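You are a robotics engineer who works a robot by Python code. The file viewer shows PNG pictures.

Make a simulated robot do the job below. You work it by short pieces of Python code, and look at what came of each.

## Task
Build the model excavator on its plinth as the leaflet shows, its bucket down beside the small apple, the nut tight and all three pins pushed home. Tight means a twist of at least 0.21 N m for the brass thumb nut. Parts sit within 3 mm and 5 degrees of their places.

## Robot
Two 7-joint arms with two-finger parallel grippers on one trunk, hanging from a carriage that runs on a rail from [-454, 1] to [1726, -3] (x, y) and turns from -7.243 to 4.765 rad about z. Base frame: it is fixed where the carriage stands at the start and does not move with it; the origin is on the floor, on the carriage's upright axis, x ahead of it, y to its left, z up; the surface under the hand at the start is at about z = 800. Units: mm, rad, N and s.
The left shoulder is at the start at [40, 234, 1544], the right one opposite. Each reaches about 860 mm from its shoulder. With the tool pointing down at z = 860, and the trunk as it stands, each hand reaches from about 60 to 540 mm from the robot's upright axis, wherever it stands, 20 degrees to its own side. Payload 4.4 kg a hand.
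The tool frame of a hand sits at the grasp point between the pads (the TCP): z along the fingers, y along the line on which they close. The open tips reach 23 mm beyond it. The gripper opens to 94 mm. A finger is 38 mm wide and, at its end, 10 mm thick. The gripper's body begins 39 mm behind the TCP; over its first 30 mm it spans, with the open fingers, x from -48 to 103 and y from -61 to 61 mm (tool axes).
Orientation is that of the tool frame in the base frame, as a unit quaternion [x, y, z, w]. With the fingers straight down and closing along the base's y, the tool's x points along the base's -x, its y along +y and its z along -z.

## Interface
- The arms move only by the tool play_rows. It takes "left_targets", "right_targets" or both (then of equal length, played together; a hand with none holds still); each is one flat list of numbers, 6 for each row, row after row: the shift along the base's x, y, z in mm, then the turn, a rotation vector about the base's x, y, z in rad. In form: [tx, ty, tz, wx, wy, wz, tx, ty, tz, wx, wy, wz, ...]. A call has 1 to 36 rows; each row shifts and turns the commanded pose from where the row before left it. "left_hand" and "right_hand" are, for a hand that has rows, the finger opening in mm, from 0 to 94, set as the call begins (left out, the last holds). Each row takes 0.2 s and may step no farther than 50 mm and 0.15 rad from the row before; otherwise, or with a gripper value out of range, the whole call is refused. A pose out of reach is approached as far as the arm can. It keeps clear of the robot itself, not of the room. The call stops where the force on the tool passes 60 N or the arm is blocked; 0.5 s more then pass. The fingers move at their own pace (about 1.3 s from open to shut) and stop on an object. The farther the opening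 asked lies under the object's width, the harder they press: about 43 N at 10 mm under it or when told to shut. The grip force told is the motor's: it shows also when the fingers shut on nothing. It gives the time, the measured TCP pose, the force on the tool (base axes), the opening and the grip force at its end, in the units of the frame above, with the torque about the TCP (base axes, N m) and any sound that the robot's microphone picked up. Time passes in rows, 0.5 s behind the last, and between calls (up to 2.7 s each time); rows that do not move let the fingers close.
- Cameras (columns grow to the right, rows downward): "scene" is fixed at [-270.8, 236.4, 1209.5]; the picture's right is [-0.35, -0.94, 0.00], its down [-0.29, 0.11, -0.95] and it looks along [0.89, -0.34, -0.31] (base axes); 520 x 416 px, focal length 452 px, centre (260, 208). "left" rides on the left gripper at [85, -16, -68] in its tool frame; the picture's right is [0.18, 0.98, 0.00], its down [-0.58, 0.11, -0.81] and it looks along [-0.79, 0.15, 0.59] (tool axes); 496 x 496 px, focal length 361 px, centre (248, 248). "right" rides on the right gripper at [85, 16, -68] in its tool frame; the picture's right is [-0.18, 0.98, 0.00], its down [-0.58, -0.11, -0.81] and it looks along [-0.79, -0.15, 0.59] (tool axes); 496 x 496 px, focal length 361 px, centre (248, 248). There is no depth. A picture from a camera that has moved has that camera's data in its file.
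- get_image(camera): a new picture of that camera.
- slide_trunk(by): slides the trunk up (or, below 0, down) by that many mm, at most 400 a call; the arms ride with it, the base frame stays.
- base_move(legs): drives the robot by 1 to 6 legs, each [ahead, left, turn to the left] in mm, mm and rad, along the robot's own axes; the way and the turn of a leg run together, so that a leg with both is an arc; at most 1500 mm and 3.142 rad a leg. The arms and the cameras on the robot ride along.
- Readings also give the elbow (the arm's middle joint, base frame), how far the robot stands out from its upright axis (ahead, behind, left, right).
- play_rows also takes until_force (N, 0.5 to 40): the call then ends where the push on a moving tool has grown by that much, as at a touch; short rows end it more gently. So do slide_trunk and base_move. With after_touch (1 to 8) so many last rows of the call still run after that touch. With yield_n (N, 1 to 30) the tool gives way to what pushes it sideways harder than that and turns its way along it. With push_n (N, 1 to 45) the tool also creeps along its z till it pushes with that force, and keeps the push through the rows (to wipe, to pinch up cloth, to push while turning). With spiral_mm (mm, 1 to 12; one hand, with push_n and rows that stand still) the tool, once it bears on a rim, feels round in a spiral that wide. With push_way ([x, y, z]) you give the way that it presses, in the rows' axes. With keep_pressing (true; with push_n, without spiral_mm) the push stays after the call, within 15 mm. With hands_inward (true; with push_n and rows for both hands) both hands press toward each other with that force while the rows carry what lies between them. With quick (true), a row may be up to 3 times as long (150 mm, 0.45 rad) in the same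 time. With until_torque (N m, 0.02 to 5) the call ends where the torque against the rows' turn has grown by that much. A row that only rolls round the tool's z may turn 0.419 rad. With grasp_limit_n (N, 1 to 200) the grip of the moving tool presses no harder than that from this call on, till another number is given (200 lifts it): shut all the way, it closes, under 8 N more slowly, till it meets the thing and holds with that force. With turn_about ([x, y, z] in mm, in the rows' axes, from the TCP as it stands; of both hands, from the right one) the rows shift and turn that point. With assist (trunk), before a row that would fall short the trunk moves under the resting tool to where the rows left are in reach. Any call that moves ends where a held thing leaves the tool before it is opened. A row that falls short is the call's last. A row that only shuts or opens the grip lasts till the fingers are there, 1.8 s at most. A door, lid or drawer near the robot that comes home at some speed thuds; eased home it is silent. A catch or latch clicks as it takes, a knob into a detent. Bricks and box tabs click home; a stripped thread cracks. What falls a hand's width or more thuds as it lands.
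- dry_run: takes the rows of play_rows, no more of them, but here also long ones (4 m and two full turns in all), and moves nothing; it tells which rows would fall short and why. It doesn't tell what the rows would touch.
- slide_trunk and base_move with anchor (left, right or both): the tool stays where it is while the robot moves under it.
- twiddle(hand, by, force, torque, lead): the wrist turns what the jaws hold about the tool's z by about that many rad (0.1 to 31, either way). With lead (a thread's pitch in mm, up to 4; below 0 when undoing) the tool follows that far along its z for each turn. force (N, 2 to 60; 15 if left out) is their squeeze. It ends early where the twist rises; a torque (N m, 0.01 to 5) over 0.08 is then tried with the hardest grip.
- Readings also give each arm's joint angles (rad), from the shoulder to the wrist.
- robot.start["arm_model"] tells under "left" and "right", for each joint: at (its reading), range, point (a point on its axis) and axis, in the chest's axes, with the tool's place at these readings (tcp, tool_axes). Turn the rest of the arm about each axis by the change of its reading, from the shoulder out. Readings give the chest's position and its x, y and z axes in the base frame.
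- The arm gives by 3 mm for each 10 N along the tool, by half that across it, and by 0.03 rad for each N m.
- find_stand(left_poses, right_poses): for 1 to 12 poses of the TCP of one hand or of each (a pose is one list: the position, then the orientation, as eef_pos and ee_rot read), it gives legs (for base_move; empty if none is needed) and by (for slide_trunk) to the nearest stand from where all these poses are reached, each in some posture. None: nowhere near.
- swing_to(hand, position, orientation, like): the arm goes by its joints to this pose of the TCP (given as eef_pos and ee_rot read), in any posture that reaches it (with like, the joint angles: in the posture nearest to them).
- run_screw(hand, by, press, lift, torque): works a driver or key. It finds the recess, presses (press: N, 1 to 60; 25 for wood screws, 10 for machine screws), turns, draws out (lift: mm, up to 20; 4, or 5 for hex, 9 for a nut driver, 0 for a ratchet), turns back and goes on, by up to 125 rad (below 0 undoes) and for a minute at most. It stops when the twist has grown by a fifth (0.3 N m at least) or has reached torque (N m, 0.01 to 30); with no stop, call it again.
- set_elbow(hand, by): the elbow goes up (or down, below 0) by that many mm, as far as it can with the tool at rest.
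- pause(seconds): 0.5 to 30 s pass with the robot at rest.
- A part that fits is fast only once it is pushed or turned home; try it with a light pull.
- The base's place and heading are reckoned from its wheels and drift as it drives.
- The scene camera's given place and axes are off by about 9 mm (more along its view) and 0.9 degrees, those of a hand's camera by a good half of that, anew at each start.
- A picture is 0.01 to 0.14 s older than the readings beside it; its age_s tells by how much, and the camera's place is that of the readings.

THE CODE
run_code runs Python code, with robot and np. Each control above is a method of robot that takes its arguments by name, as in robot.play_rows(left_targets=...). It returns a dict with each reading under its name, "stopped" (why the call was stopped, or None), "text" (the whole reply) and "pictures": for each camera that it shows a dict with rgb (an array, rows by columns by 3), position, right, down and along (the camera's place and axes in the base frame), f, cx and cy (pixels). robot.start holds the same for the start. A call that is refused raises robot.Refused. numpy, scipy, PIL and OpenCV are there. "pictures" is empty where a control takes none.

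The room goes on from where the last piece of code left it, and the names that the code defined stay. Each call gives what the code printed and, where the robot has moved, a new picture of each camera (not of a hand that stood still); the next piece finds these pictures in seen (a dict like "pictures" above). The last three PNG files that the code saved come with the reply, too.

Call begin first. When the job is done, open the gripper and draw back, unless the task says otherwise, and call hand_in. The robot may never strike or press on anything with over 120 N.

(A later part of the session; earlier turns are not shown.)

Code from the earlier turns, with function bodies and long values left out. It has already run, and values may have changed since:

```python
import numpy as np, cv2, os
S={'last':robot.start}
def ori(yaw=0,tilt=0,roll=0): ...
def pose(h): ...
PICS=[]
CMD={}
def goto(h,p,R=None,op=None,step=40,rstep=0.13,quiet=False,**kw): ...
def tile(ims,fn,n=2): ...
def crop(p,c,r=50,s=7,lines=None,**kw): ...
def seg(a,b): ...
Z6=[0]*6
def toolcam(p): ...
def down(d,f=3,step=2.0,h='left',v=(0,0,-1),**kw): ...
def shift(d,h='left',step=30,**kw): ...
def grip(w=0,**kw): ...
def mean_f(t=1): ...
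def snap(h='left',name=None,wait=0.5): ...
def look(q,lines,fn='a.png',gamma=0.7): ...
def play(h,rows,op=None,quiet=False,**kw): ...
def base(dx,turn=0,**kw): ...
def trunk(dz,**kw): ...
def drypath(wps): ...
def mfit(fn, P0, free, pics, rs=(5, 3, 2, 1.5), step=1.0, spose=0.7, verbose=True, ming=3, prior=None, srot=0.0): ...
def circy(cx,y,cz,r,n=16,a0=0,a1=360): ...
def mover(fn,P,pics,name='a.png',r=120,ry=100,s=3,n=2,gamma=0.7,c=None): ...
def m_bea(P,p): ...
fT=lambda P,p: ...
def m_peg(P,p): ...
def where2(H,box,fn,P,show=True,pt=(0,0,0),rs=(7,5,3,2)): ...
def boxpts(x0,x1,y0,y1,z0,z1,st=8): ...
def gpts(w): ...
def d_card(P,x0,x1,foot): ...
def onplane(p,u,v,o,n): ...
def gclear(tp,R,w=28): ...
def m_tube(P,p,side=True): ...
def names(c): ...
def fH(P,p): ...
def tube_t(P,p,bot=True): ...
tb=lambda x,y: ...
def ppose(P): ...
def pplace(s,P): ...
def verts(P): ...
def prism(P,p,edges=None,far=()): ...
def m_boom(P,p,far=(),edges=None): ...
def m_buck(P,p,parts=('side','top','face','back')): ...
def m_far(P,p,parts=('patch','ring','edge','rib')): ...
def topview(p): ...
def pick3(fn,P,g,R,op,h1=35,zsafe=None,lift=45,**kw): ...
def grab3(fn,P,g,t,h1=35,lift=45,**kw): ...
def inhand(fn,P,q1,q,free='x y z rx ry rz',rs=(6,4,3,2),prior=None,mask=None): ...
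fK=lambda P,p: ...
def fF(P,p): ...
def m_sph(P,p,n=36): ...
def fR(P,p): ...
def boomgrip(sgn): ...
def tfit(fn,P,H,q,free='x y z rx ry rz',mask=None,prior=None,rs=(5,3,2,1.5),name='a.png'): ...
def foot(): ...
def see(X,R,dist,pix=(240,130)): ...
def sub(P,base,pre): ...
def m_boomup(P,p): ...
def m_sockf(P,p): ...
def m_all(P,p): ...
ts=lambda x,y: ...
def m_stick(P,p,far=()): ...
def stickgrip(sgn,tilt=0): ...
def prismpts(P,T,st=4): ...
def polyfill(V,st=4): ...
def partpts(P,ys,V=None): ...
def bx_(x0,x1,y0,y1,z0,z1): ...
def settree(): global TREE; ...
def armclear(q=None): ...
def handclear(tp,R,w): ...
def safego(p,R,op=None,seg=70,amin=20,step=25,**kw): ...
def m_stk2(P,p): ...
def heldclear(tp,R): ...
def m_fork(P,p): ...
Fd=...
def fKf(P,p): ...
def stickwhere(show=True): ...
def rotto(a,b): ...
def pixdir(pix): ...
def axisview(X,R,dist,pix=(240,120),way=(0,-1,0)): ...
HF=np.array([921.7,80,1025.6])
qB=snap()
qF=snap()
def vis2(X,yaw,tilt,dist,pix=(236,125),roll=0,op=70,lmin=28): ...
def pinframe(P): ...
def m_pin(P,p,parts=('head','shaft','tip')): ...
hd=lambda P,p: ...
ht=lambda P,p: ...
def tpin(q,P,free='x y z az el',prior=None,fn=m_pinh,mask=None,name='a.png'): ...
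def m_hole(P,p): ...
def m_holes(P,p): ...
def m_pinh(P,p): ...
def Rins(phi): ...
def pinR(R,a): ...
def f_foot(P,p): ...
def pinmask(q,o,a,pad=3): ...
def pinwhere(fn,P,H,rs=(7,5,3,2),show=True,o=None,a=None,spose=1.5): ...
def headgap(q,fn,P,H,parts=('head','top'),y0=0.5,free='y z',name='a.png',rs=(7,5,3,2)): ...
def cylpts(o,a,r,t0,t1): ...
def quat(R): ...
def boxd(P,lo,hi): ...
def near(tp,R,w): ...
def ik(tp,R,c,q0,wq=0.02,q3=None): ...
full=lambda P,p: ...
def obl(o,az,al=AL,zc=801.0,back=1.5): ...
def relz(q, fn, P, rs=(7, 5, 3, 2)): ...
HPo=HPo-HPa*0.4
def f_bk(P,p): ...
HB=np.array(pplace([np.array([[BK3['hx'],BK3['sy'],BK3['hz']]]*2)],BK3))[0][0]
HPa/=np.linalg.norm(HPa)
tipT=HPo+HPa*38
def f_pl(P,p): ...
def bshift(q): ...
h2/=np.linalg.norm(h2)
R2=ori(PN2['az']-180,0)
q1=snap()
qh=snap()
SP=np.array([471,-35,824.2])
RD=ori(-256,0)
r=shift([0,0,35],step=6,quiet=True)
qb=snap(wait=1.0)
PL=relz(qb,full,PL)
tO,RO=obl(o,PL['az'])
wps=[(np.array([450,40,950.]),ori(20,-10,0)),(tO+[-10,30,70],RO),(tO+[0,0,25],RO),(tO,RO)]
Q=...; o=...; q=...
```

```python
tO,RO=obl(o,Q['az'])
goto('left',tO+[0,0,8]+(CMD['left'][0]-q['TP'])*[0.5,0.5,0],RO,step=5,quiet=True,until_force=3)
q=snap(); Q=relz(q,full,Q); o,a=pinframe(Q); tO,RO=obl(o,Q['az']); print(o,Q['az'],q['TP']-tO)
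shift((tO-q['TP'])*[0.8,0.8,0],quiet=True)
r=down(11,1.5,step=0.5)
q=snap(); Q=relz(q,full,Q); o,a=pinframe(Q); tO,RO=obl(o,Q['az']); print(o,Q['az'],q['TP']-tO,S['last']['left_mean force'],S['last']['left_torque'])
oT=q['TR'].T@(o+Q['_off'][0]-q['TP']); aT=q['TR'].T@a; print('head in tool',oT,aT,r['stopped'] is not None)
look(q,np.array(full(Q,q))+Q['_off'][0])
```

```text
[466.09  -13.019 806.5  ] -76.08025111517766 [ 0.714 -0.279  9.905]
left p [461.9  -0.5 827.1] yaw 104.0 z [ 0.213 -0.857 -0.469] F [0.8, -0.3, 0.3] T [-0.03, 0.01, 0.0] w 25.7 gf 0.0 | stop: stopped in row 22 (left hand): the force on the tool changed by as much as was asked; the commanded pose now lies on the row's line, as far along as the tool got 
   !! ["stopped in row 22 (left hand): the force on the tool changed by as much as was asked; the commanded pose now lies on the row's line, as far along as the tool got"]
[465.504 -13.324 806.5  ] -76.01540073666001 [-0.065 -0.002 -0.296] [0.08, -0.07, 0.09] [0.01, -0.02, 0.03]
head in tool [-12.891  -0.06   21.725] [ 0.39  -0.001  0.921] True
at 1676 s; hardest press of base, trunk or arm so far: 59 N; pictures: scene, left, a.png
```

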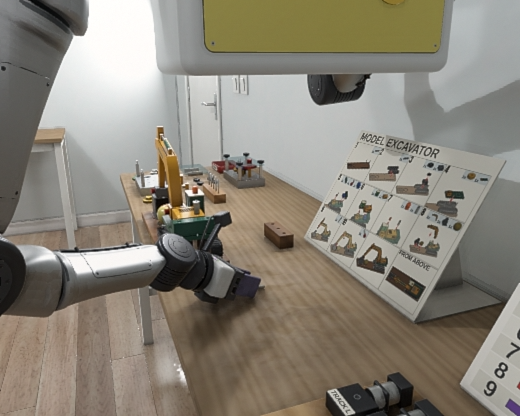

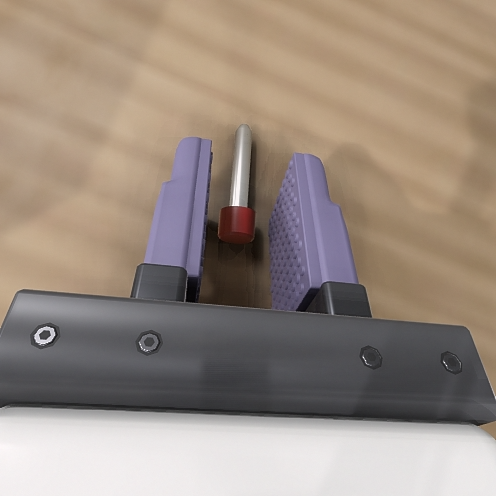

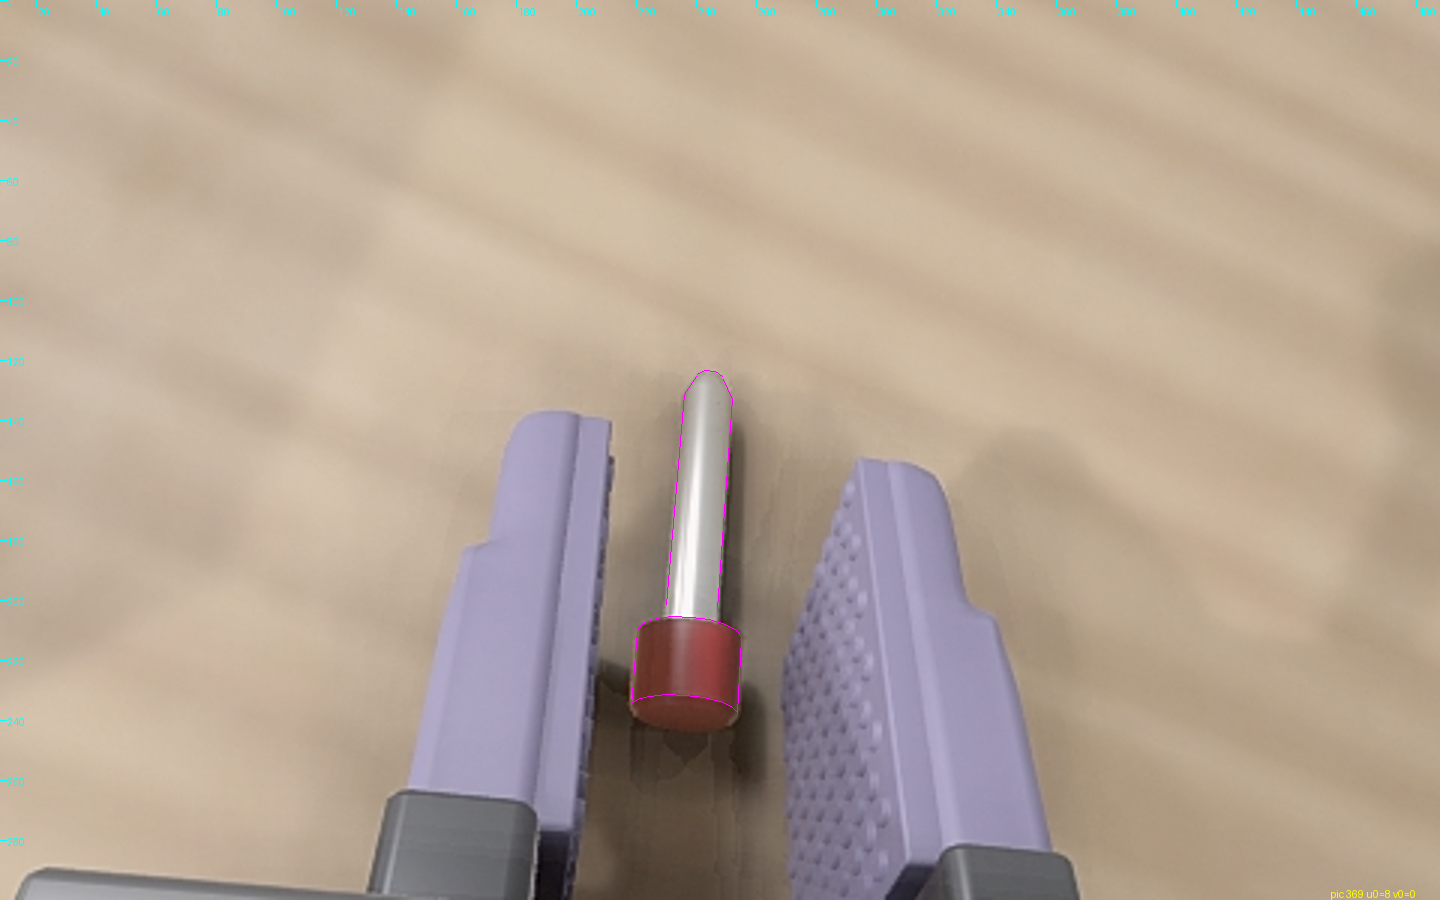

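```python
qprev=[p for p in PICS if p['id']==344][0]
play('left',[[0,0,0.4,0,0,0]],quiet=True)
grip(0); q1=snap()
shift([0,0,45],step=6,quiet=True); qh=snap(); print(S['last']['left_grip_width'])
tile([crop(toolcam(qprev),(240,180),40,8,ry=70,gamma=0.7),crop(toolcam(qh),(240,180),40,8,ry=70,gamma=0.7)],'b.png',2)
assert 11<S['last']['left_grip_width']<13.5
print(HPo,HPa,tipT)
RI2=pinR(ori(90,-67),HPa)
safego([465,110,930],RO); safego([500,230,1000],RI2)
base(250)
t30=HF+[0,30,0]-RI2@tipT; print(t30,handclear(t30,RI2,12.4),handclear(t30-[0,56,0],RI2,12.4))
wps=[(np.array([t30[0],225,1040]),RI2),(t30,RI2),(t30-[0,56,0],RI2)]
if drypath(wps):
    for p_,R_ in wps[:2]: safego(p_,R_)
    q=snap(); look(q,m_fork(Fd,q),gamma=0.7)
```

```text
left p [462.6   0.1 828. ] yaw 103.9 z [ 0.212 -0.858 -0.468] F [-0.8, 0.0, -0.1] T [0.01, 0.03, 0.0] w 12.3 gf 43.0 | stop: None 
12.3
[-12.92   -0.001  21.599] [ 0.387 -0.005  0.922] [ 1.767 -0.187 56.645]
at [465. 110. 930.] hand 96.6 arm [474, 196] q [-0.272, 0.805, -0.698, 2.168, 1.204, -0.515, 2.169]
at [ 500.  230. 1000.] hand 111.2 arm [500, 285] q [-0.253, 1.121, -0.459, 2.119, 2.089, -0.805, 1.527]
left p [ 746.3  228.9 1000.1] yaw 89.5 z [-0.009 -0.923 -0.385] F [1.0, -0.3, -0.2] T [0.05, 0.01, 0.02] w 12.3 gf 42.6 | stop: None 
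left q [-0.253, 1.121, -0.457, 2.119, 2.091, -0.805, 1.527] elbow [506.3, 560.8, 1181.9] out [697.0, 94.0, 649.0, 320.0] base [483.1, -3.3, -0.004] chest [481.3, -1.6, 1358.4]
['hardest press of base, trunk or arm so far: 59 N']
[ 921.772  162.926 1045.864] (np.float64(57.2), np.float64(116.0)) (np.float64(4.6), np.float64(60.8))
6 rows: every row is in reach
at [ 922.  225. 1040.] hand 117.7 arm [353, 254] q [0.318, 0.881, -0.571, 1.761, 2.037, -1.11, 1.766]
at [ 922.  163. 1046.] hand 57.2 arm [337, 193] q [0.372, 0.798, -0.651, 1.827, 1.915, -1.028, 1.904]
at 1693 s; hardest press of base, trunk or arm so far: 59 N; pictures: scene, right, left, b.png, a.png
```

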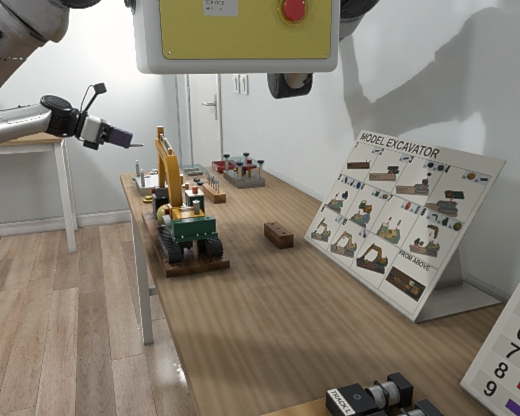

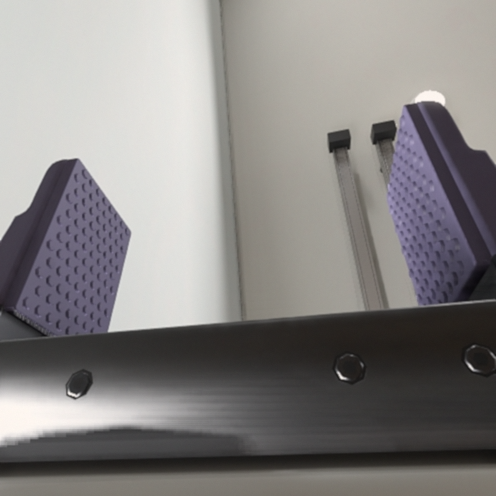

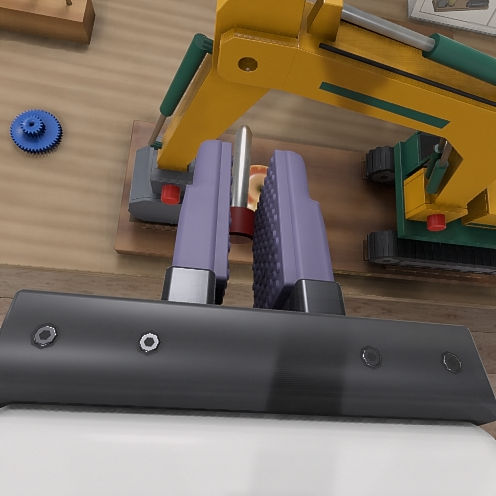

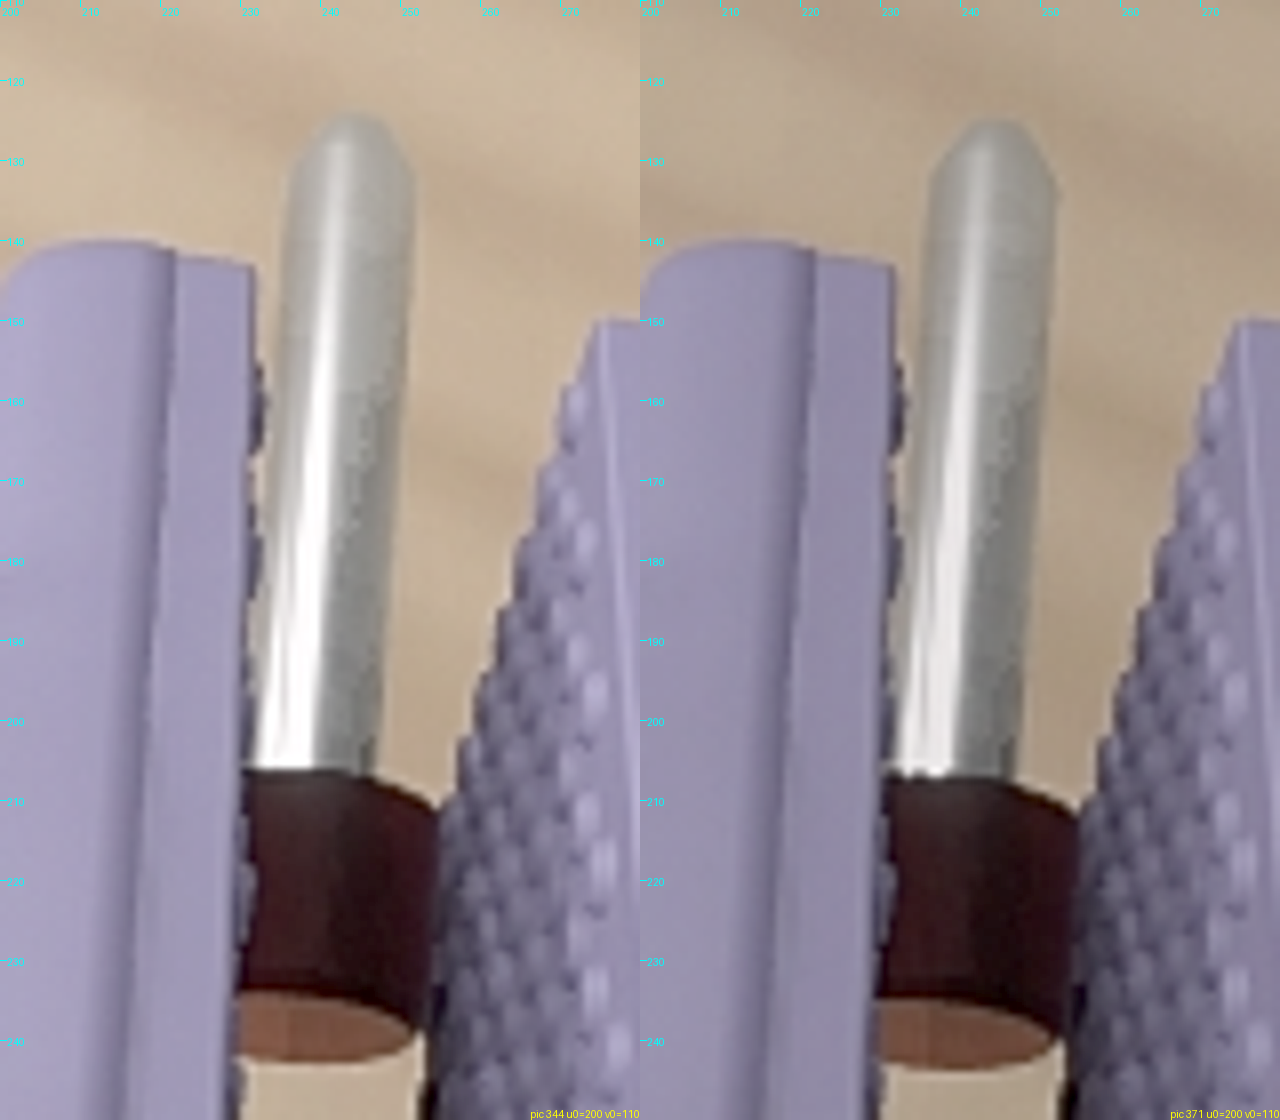

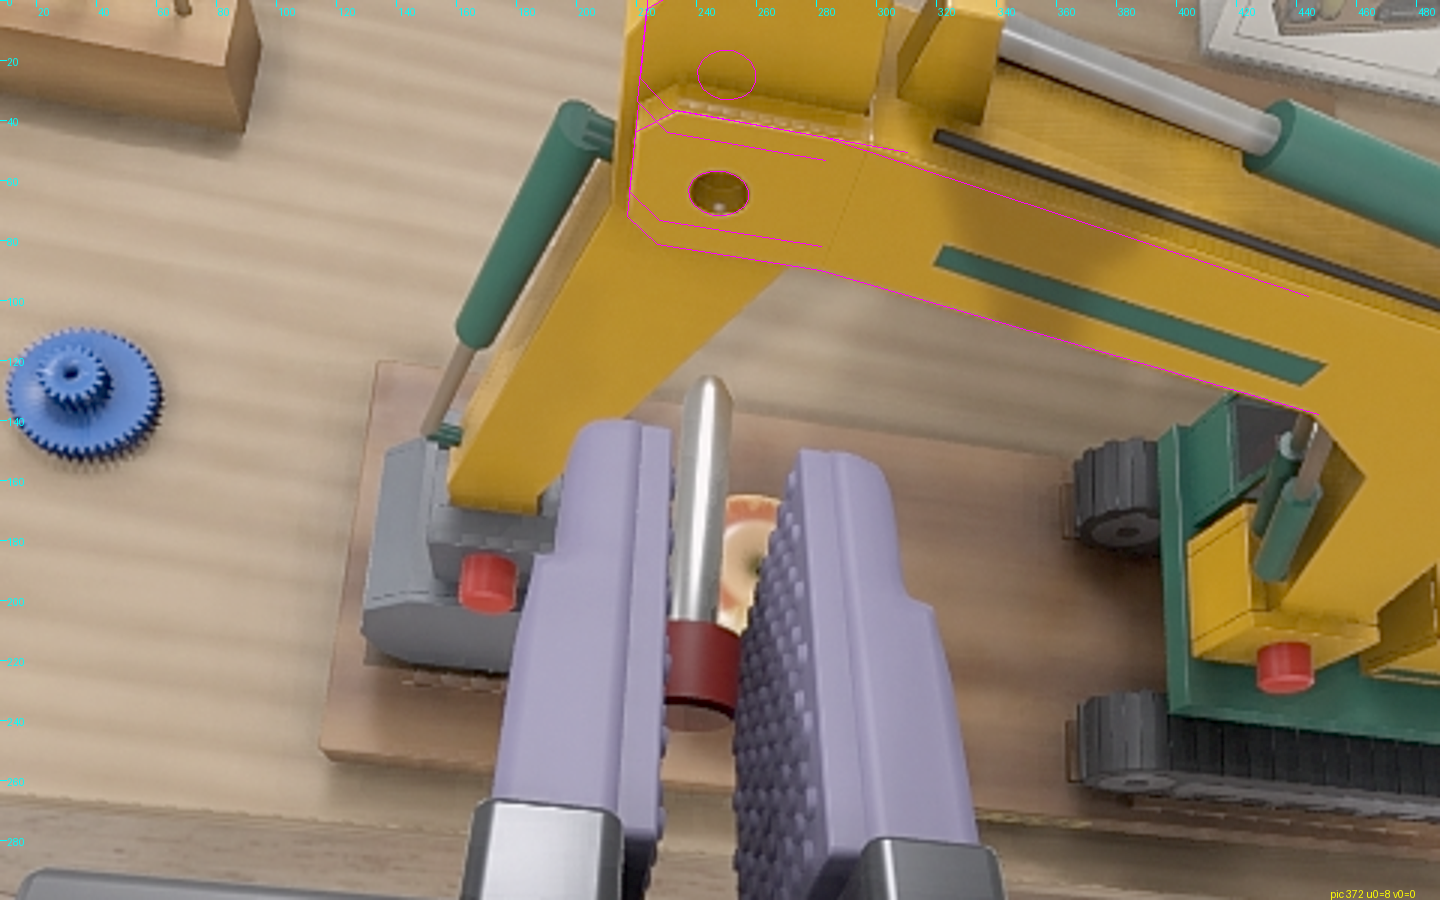

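```python
hl=lambda P,p:circy(P['x'],P['y'],P['z'],P['r'])
a=mfit(hl,dict(x=HB[0],y=HB[1],z=HB[2],r=4.2),'x z r',[qB],spose=0,rs=(4,2,1.5),step=0.5); print(a['x']-HB[0],a['z']-HB[2])
a=mfit(hl,dict(x=HF[0],y=HF[1],z=HF[2],r=4.2),'x z r',[qF],spose=0,rs=(4,2,1.5),step=0.5); print(a['x']-HF[0],a['z']-HF[2])
def f_fk(P,p):
    V=verts(P); s=[]
    def e(i,y): a,b=V[i],V[(i+1)%len(V)]; return seg((a[0],y,a[1]),(b[0],y,b[1]))
    for i in (4,7): s+=e(i,0)
    S4=[(P['s%su'%k],0,P['s%sv'%k]) for k in 'abcd']
    for i in range(4): s+=seg(S4[i],S4[(i+1)%4])
    s+=circy(P['h2u'],0,P['h2v'],P['hr'])*2
    return pplace(s,P)
FK=dict(Fd,hr=4.2)
qF['mask']=qF['mask']
FK=mfit(f_fk,FK,'x y z ry sau sav sbu sbv scu scv sdu sdv h2u h2v',[qF,q],spose=0.6,rs=(5,3,2,1.5),step=0.7,prior=dict(h2u=(Fd['h2u'],0.3),h2v=(Fd['h2v'],0.3),ry=(Fd['ry'],0.3)))
HF=np.array(pplace([np.array([[FK['h2u'],0,FK['h2v']]]*2)],FK))[0][0]; print(HF)
mover(f_fk,FK,[qF,q],r=170,ry=70,s=4,n=1,name='b.png')
HPo=HPo-HPa*0.35; tipT=HPo+HPa*38
q,tip,_=pinwhere(f_fk,FK,HF,spose=1.0); print('by kinematics',q['TP']+q['TR']@tipT-HF)
```

```text
x=957.61(0.04) z=892.63(0.04) r=3.48(0.03) | n [48] rms 0.16 off [[-0.0, -0.0, -0.0]]
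0.047394158017254995 0.12288768669782257
x=921.61(0.04) z=1025.80(0.04) r=3.77(0.03) | n [48] rms 0.20 off [[-0.0, -0.0, -0.0]]
-0.08757146336233745 0.20217774347293016
x=735.72(0.43) y=82.05(0.69) z=882.11(0.53) ry=-0.08(0.04) sau=76.62(0.56) sav=122.25(0.09) sbu=151.10(0.26) sbv=136.45(0.06) scu=151.17(0.26) scv=141.24(0.06) sdu=76.59(0.56) sdv=129.03(0.07) h2u=186.11(0.07) h2v=143.32(0.06) | n [344, 465] rms 0.23 off [[-0.2, 2.2, 0.6], [0.2, -2.2, -0.6]]
[ 921.634   82.055 1025.688]
tip [-0.31 30.33  0.41] head [-0.13 68.33  0.43] off [ 0.2 -2.2 -0.7] F [0.12, -0.19, 0.0] T [0.01, -0.01, 0.02]
by kinematics [-0.112 28.135 -0.287]
at 1694 s; hardest press of base, trunk or arm so far: 59 N; pictures: scene, b.png, a.png
```

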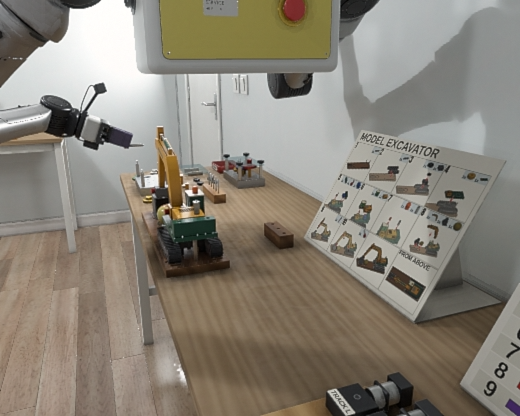

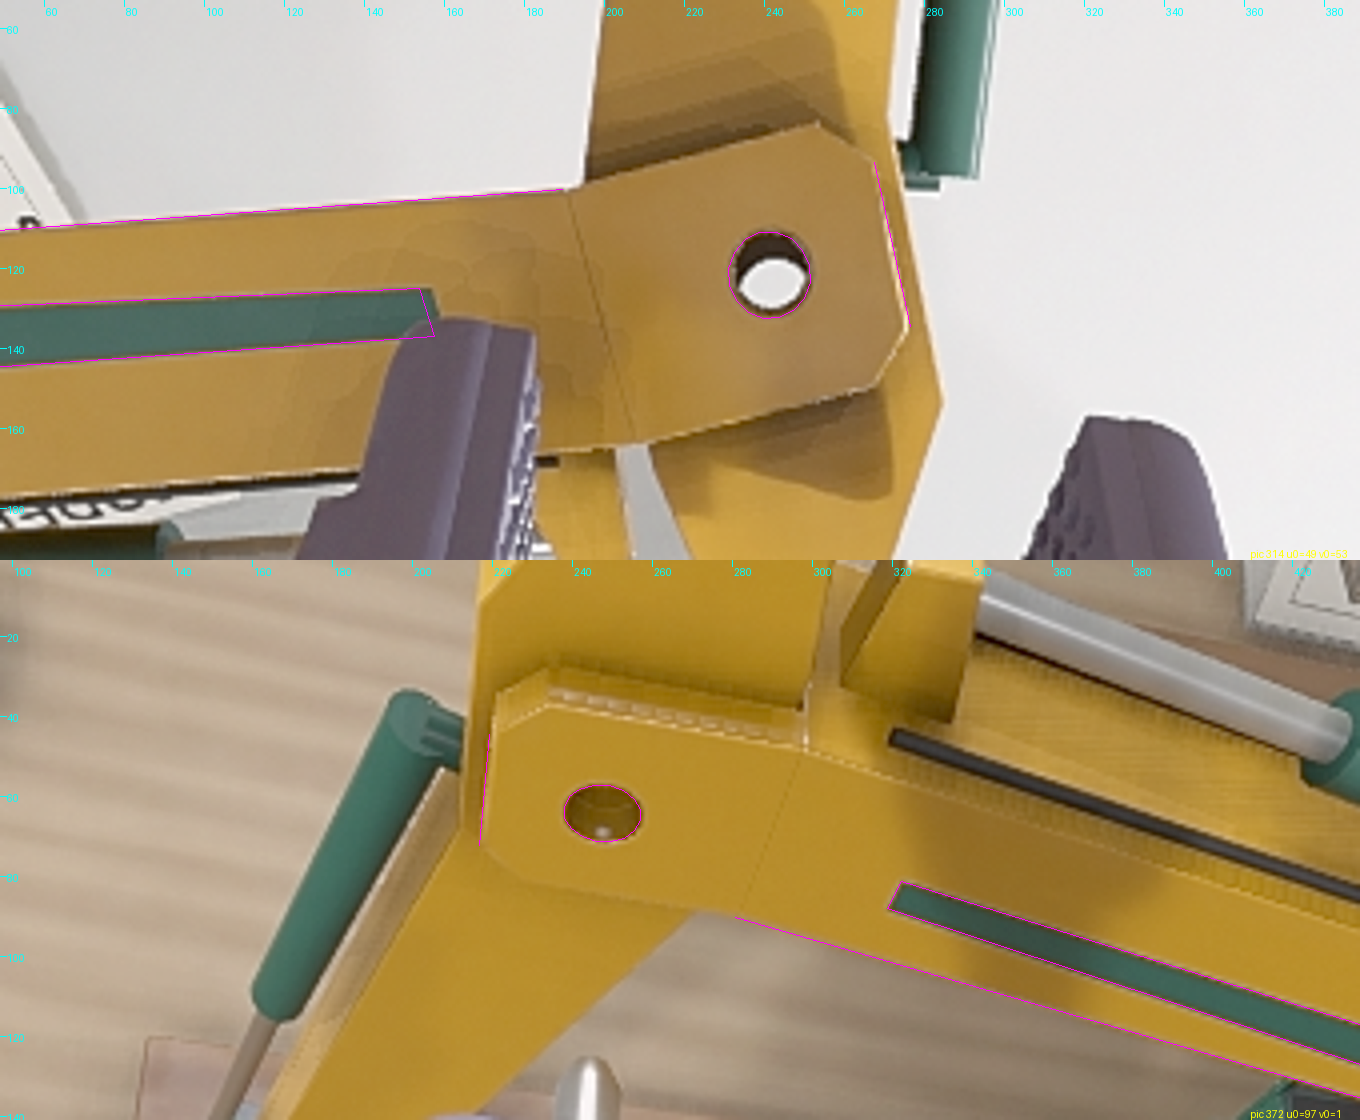

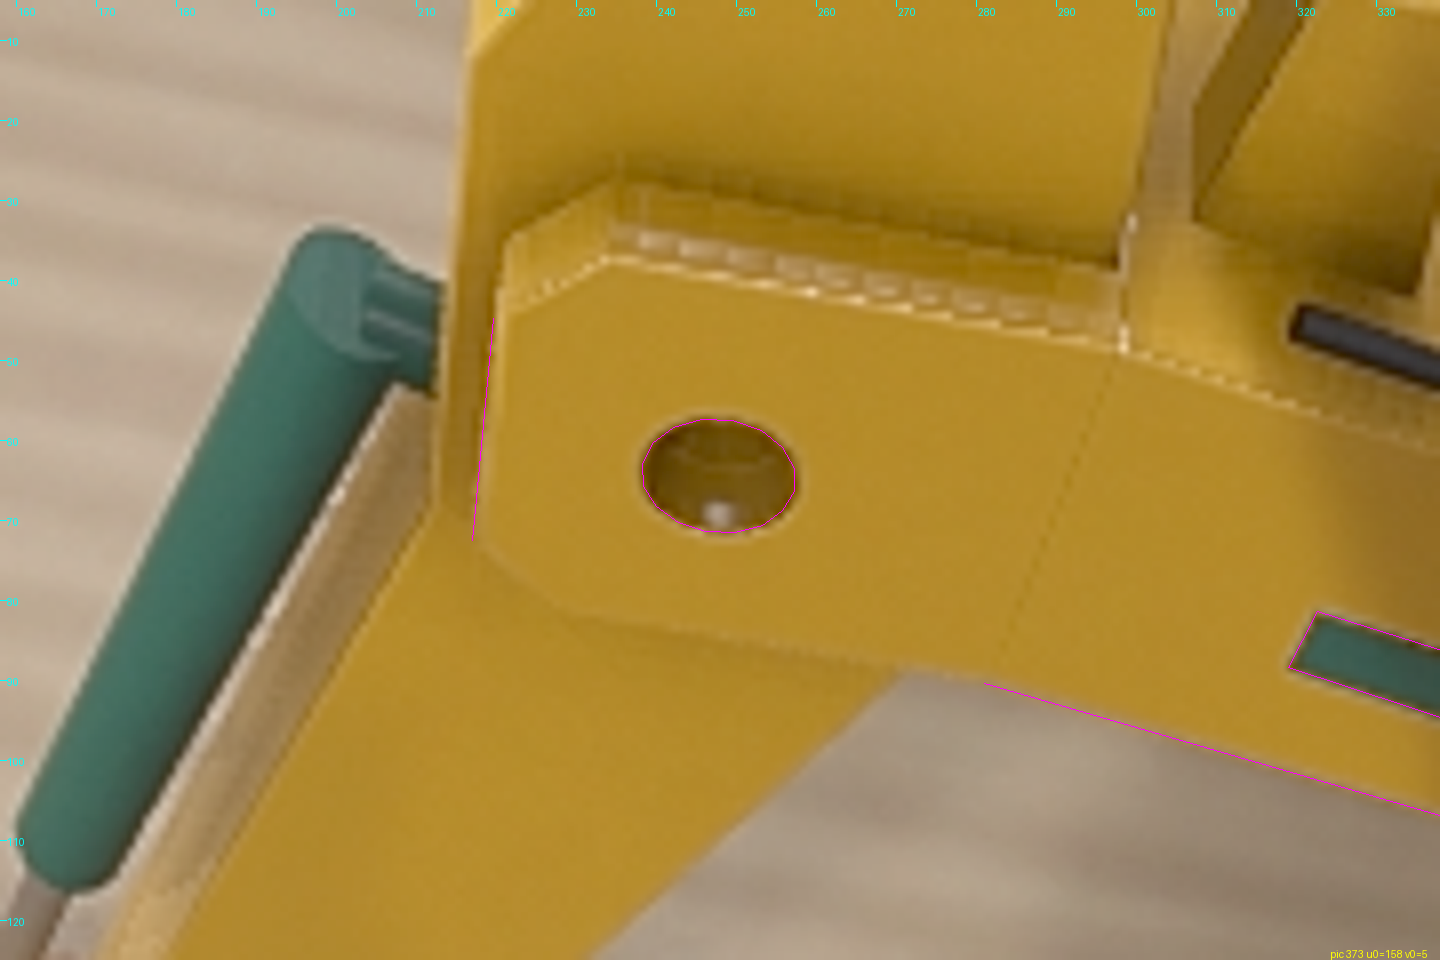

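```python
FK['y']=80.2
FK=mfit(f_fk,FK,'sau sav sbu sbv scu scv sdu sdv u4 v4 v5 u7 u8',[q],spose=0.3,rs=(3,2,1.5),step=0.7,prior={k:(FK[k],0.4) for k in 'sau sav sbu sbv scu scv sdu sdv u4 v4 v5 u7 u8'.split()})
HF=np.array(pplace([np.array([[FK['h2u'],0,FK['h2v']]]*2)],FK))[0][0]; print(HF)
def fw():
    q,tip,hd_=pinwhere(f_fk,FK,HF,spose=1.0); k=q['TP']+q['TR']@tipT-HF; print('   by kinematics',k.round(2)); return q,tip,k
q,tip,k=fw()
shift([-tip[0]*0.6,14-tip[1],0.4-(k[2]+tip[2])/2],step=5,quiet=True)
q,tip,k=fw()
shift([-tip[0]*0.6,5-tip[1],(0.4-(k[2]+tip[2])/2)*0.6],step=3,quiet=True,until_force=2)
q,tip,k=fw()
```

```text
sau=76.98(0.22) sav=122.13(0.08) sbu=151.27(0.16) sbv=136.33(0.07) scu=151.36(0.15) scv=141.22(0.07) sdu=76.92(0.23) sdv=128.93(0.08) u4=68.15(0.39) v4=114.49(0.10) v5=131.41(0.07) u7=198.93(0.09) u8=199.08(0.09) | n [464] rms 0.16 off [[0.2, 0.1, -0.2]]
[ 921.634   80.2   1025.688]
tip [-0.34 29.91 -0.11] head [-0.16 67.91 -0.1 ] off [ 0.2  0.  -0.2] F [-0.04, -0.09, 0.02] T [-0.01, 0.0, 0.02]
   by kinematics [-0.11 29.94 -0.29]
tip [-0.26 13.79 -0.18] head [-0.06 51.79 -0.17] off [ 0.4 -0.  -0.2] F [-0.01, 0.07, -0.28] T [-0.02, -0.01, 0.02]
   by kinematics [ 0.16 13.76 -0.34]
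tip [-0.41  6.56 -0.42] head [-0.21 44.56 -0.4 ] off [0.4 0.  0.3] F [-0.04, -0.07, -0.12] T [-0.01, 0.01, -0.03]
   by kinematics [-0.04  6.57 -0.16]
at 1697 s; hardest press of base, trunk or arm so far: 59 N; pictures: scene, left, a.png
```

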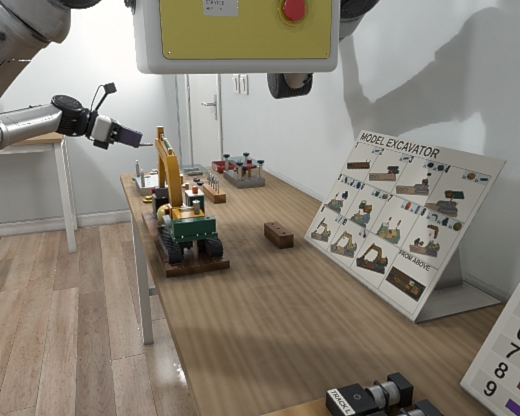

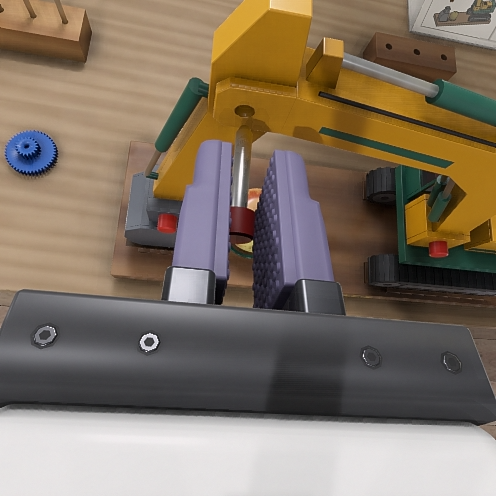

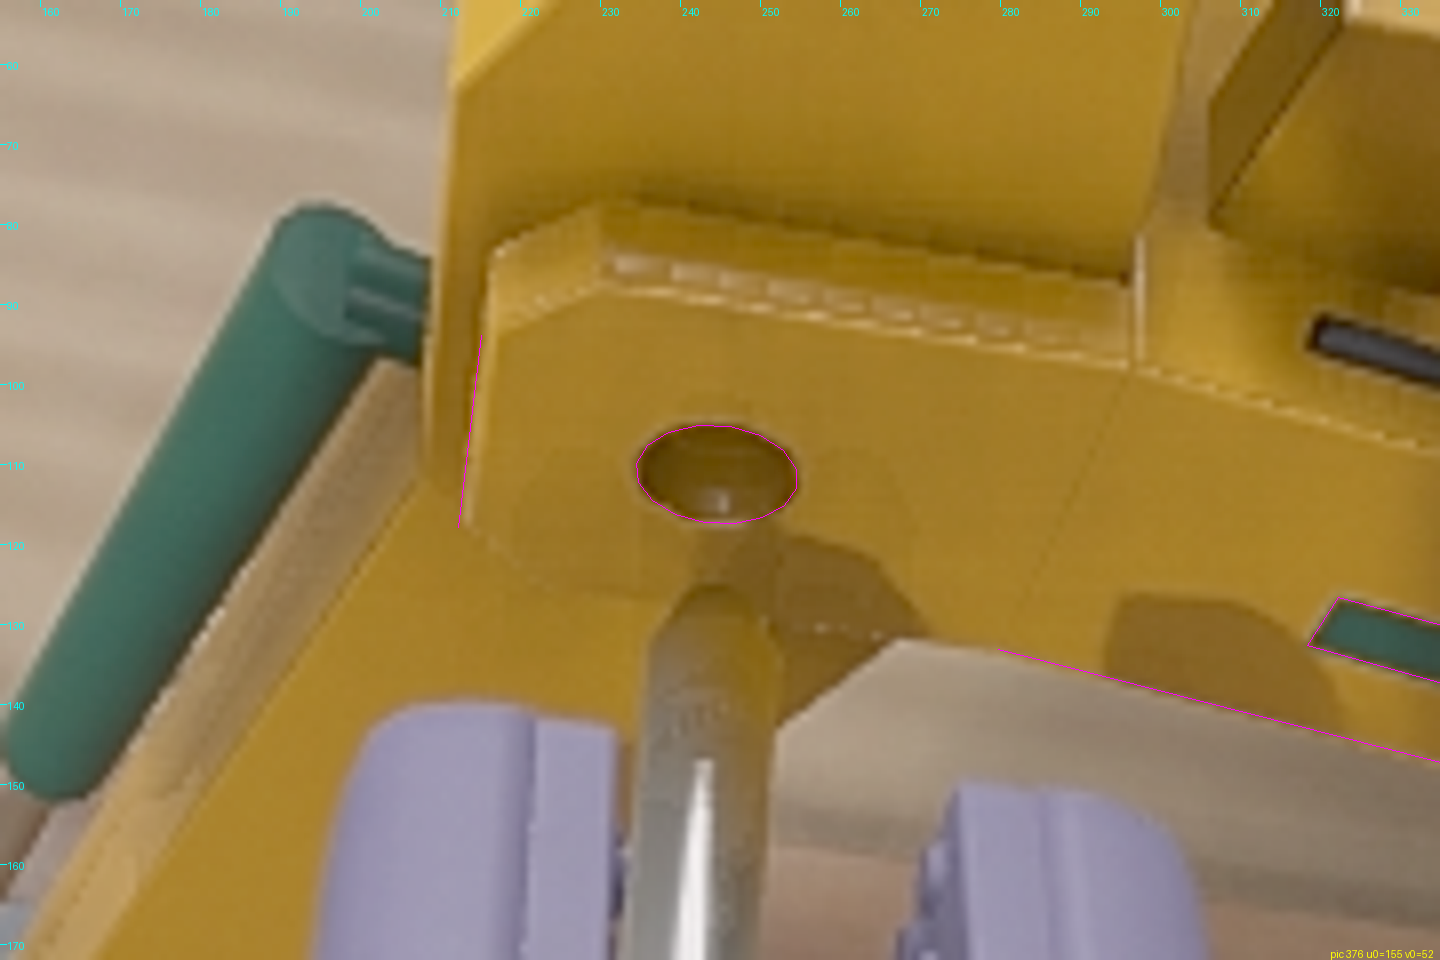

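```python
play('left',[[0.15,-1.5,0.8,0,0,0],[0,-2.5,0,0,0,0]],until_force=1.5,quiet=True)
q,tip,k=fw(); 
r=down(tip[1]+3.7,1.5,step=0.4,v=(0,-1,0)); print(r['stopped'])
q,tip,k=fw(); print(CMD['left'][0]+RI2@tipT-HF)
```

```text
tip [0.02 1.34 1.21] head [ 0.24 39.34  1.22] off [ 0.  -0.4  0.4] F [-0.15, -0.05, 0.03] T [0.0, 0.01, -0.01]
   by kinematics [0.04 0.91 1.62]
left p [ 921.1  127.8 1045.8] yaw 89.4 z [-0.011 -0.922 -0.387] F [0.6, -0.2, -0.4] T [0.02, 0.01, -0.03] w 12.3 gf 42.6 | stop: None 
None
tip [-0.44 -3.88 -0.03] head [-0.26 34.12  0.  ] off [-0.6 -0.1  0.1] F [-0.29, 0.27, -0.42] T [0.0, 0.0, -0.01]
   by kinematics [-1.01 -3.98  0.07]
[ 0.577 -3.585  1.708]
at 1702 s; hardest press of base, trunk or arm so far: 59 N; pictures: scene, left, a.png
```

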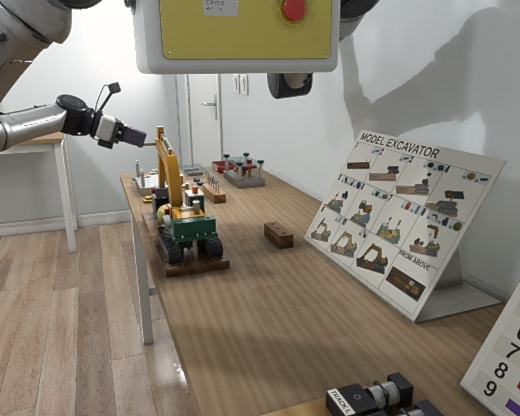

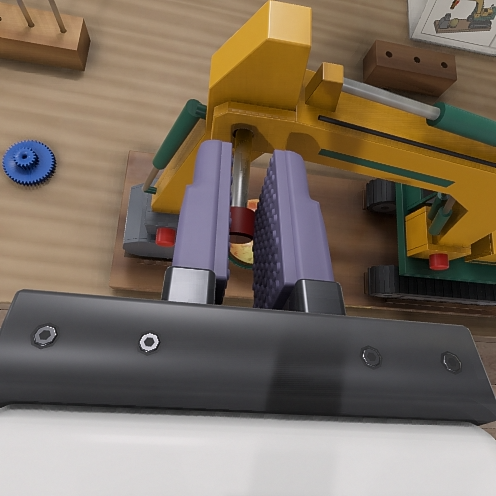

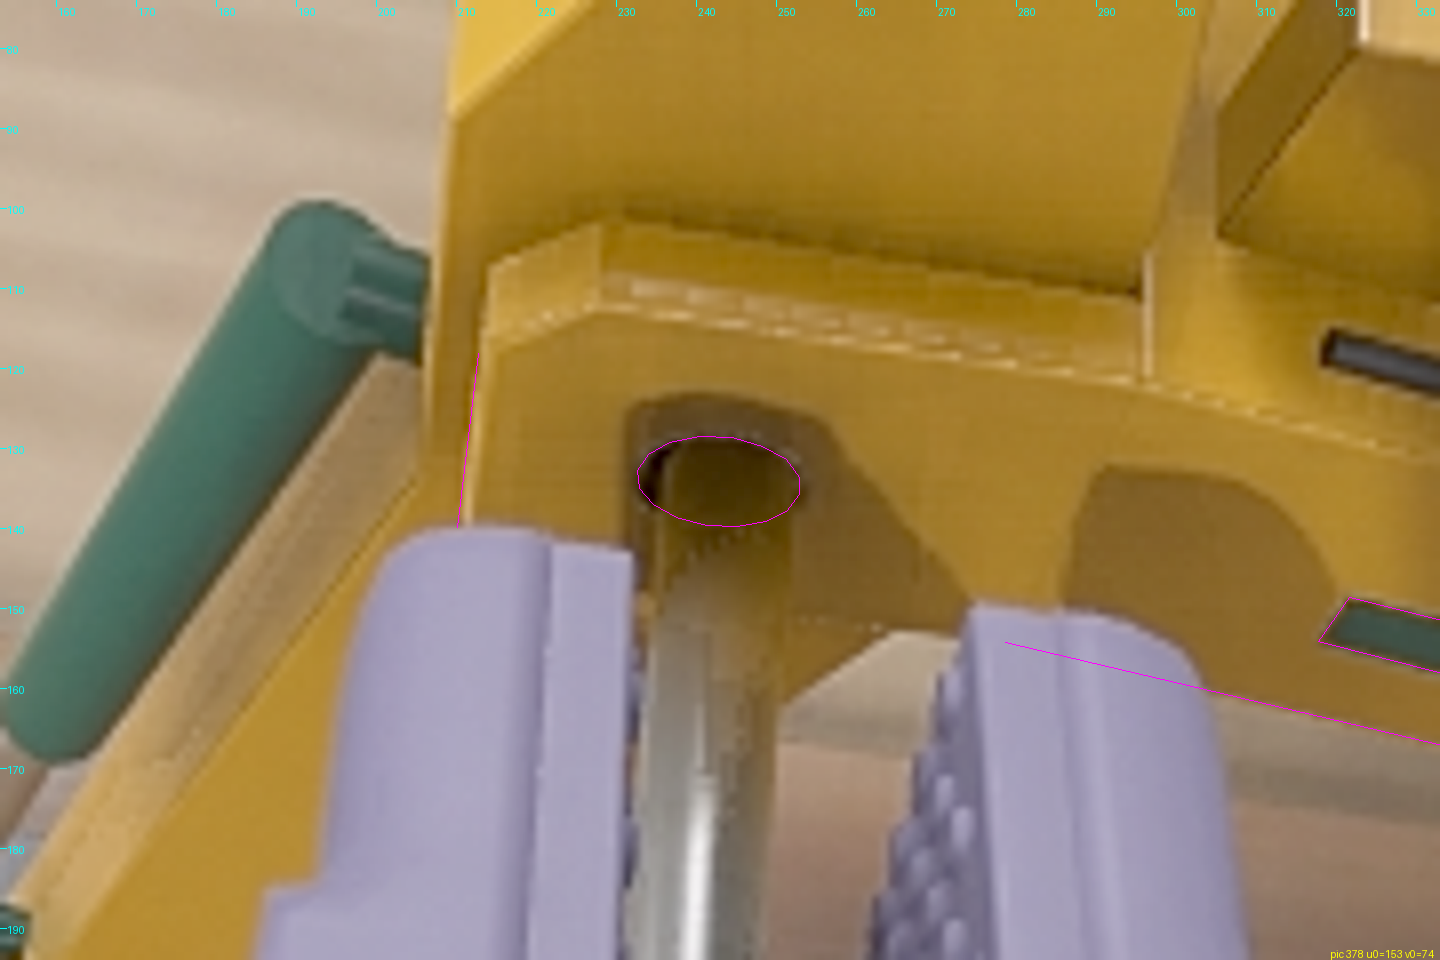

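```python
play('left',[[-0.15,0,0.5,0,0,0]]*4,until_force=2.5,quiet=True)
q,tip,k=fw(); print(CMD['left'][0]+RI2@tipT-HF); mean_f(); print(S['last']['left_mean force'],S['last']['left_torque'])
```

```text
tip [ 0.63 -3.82  1.35] head [ 0.93 34.17  1.5 ] off [-1.6  0.5  0.5] F [-2.0, -0.18, -1.42] T [0.05, 0.05, -0.07]
   by kinematics [-0.93 -3.33  1.82]
[-0.023 -3.585  3.708]
meanF [-1.75, -0.25, -1.79] T [0.08, 0.03, -0.08] w 12.3 gf 43.0
[-1.75, -0.25, -1.79] [0.08, 0.03, -0.08]
at 1705 s; hardest press of base, trunk or arm so far: 59 N; pictures: scene, a.png
```

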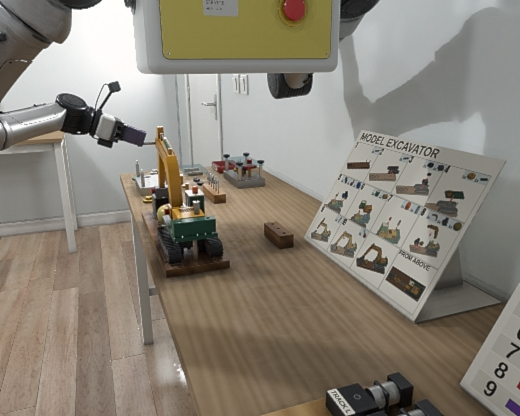

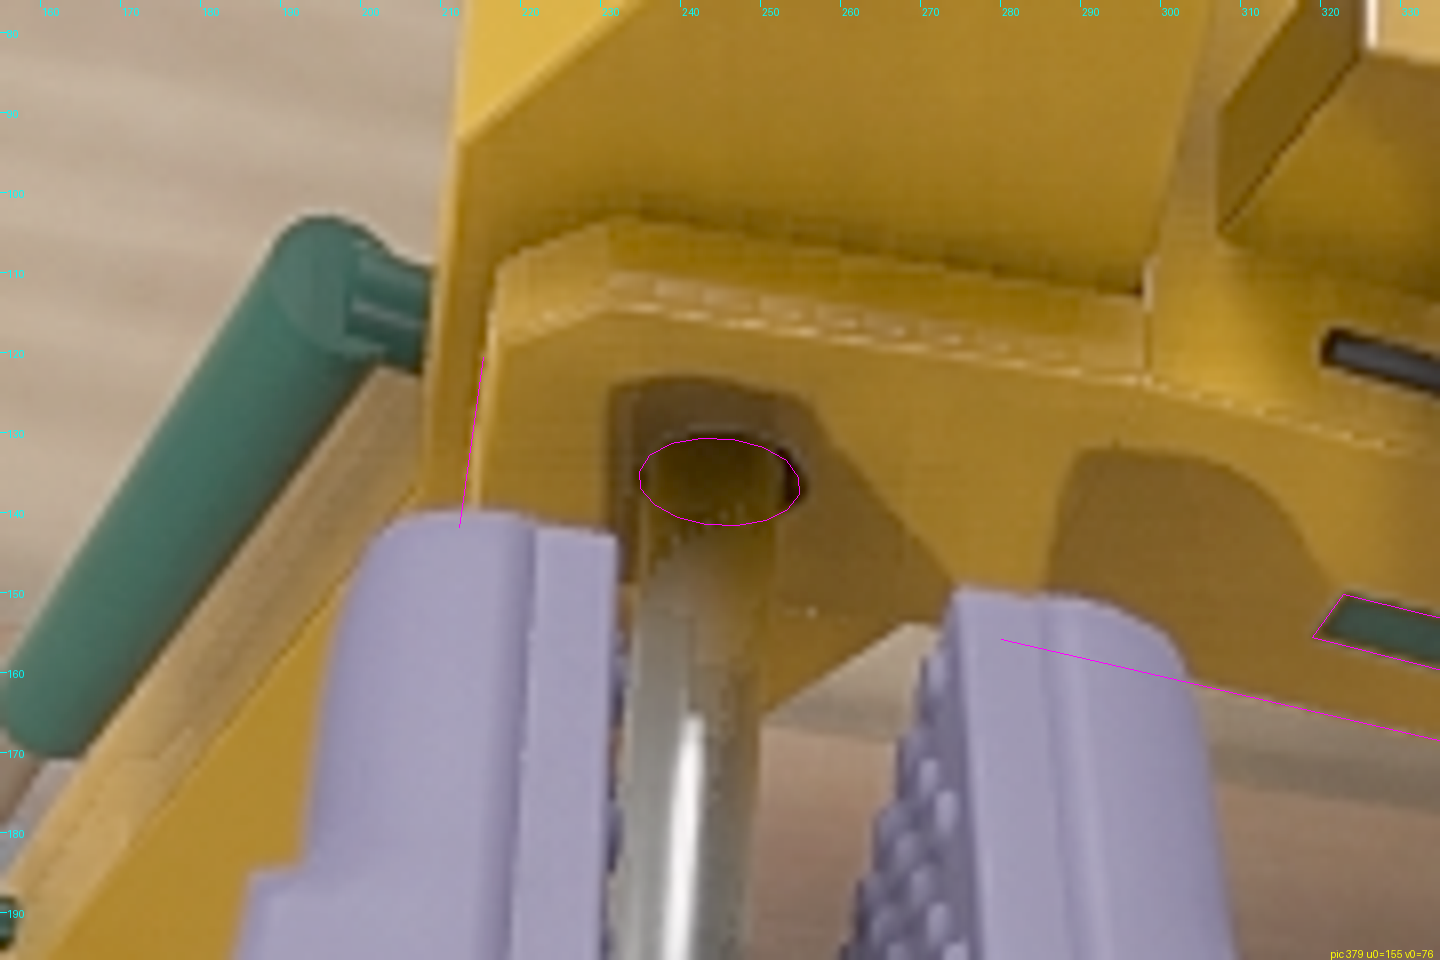

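```python
play('left',[[-0.35,0,0.1,0,0,0]]*3,quiet=True)
q,tip,k=fw(); print(CMD['left'][0]+RI2@tipT-HF); mean_f()
```

```text
tip [ 0.62 -3.88  1.6 ] head [ 0.87 34.11  1.69] off [-2.1 -0.2  1.5] F [-0.65, 0.04, -0.5] T [0.04, 0.03, -0.05]
   by kinematics [-1.44 -4.06  3.08]
[-1.073 -3.585  4.008]
meanF [-0.21, -0.26, -0.35] T [-0.01, -0.02, 0.01] w 12.3 gf 43.1
at 1707 s; hardest press of base, trunk or arm so far: 59 N; pictures: scene, a.png
```

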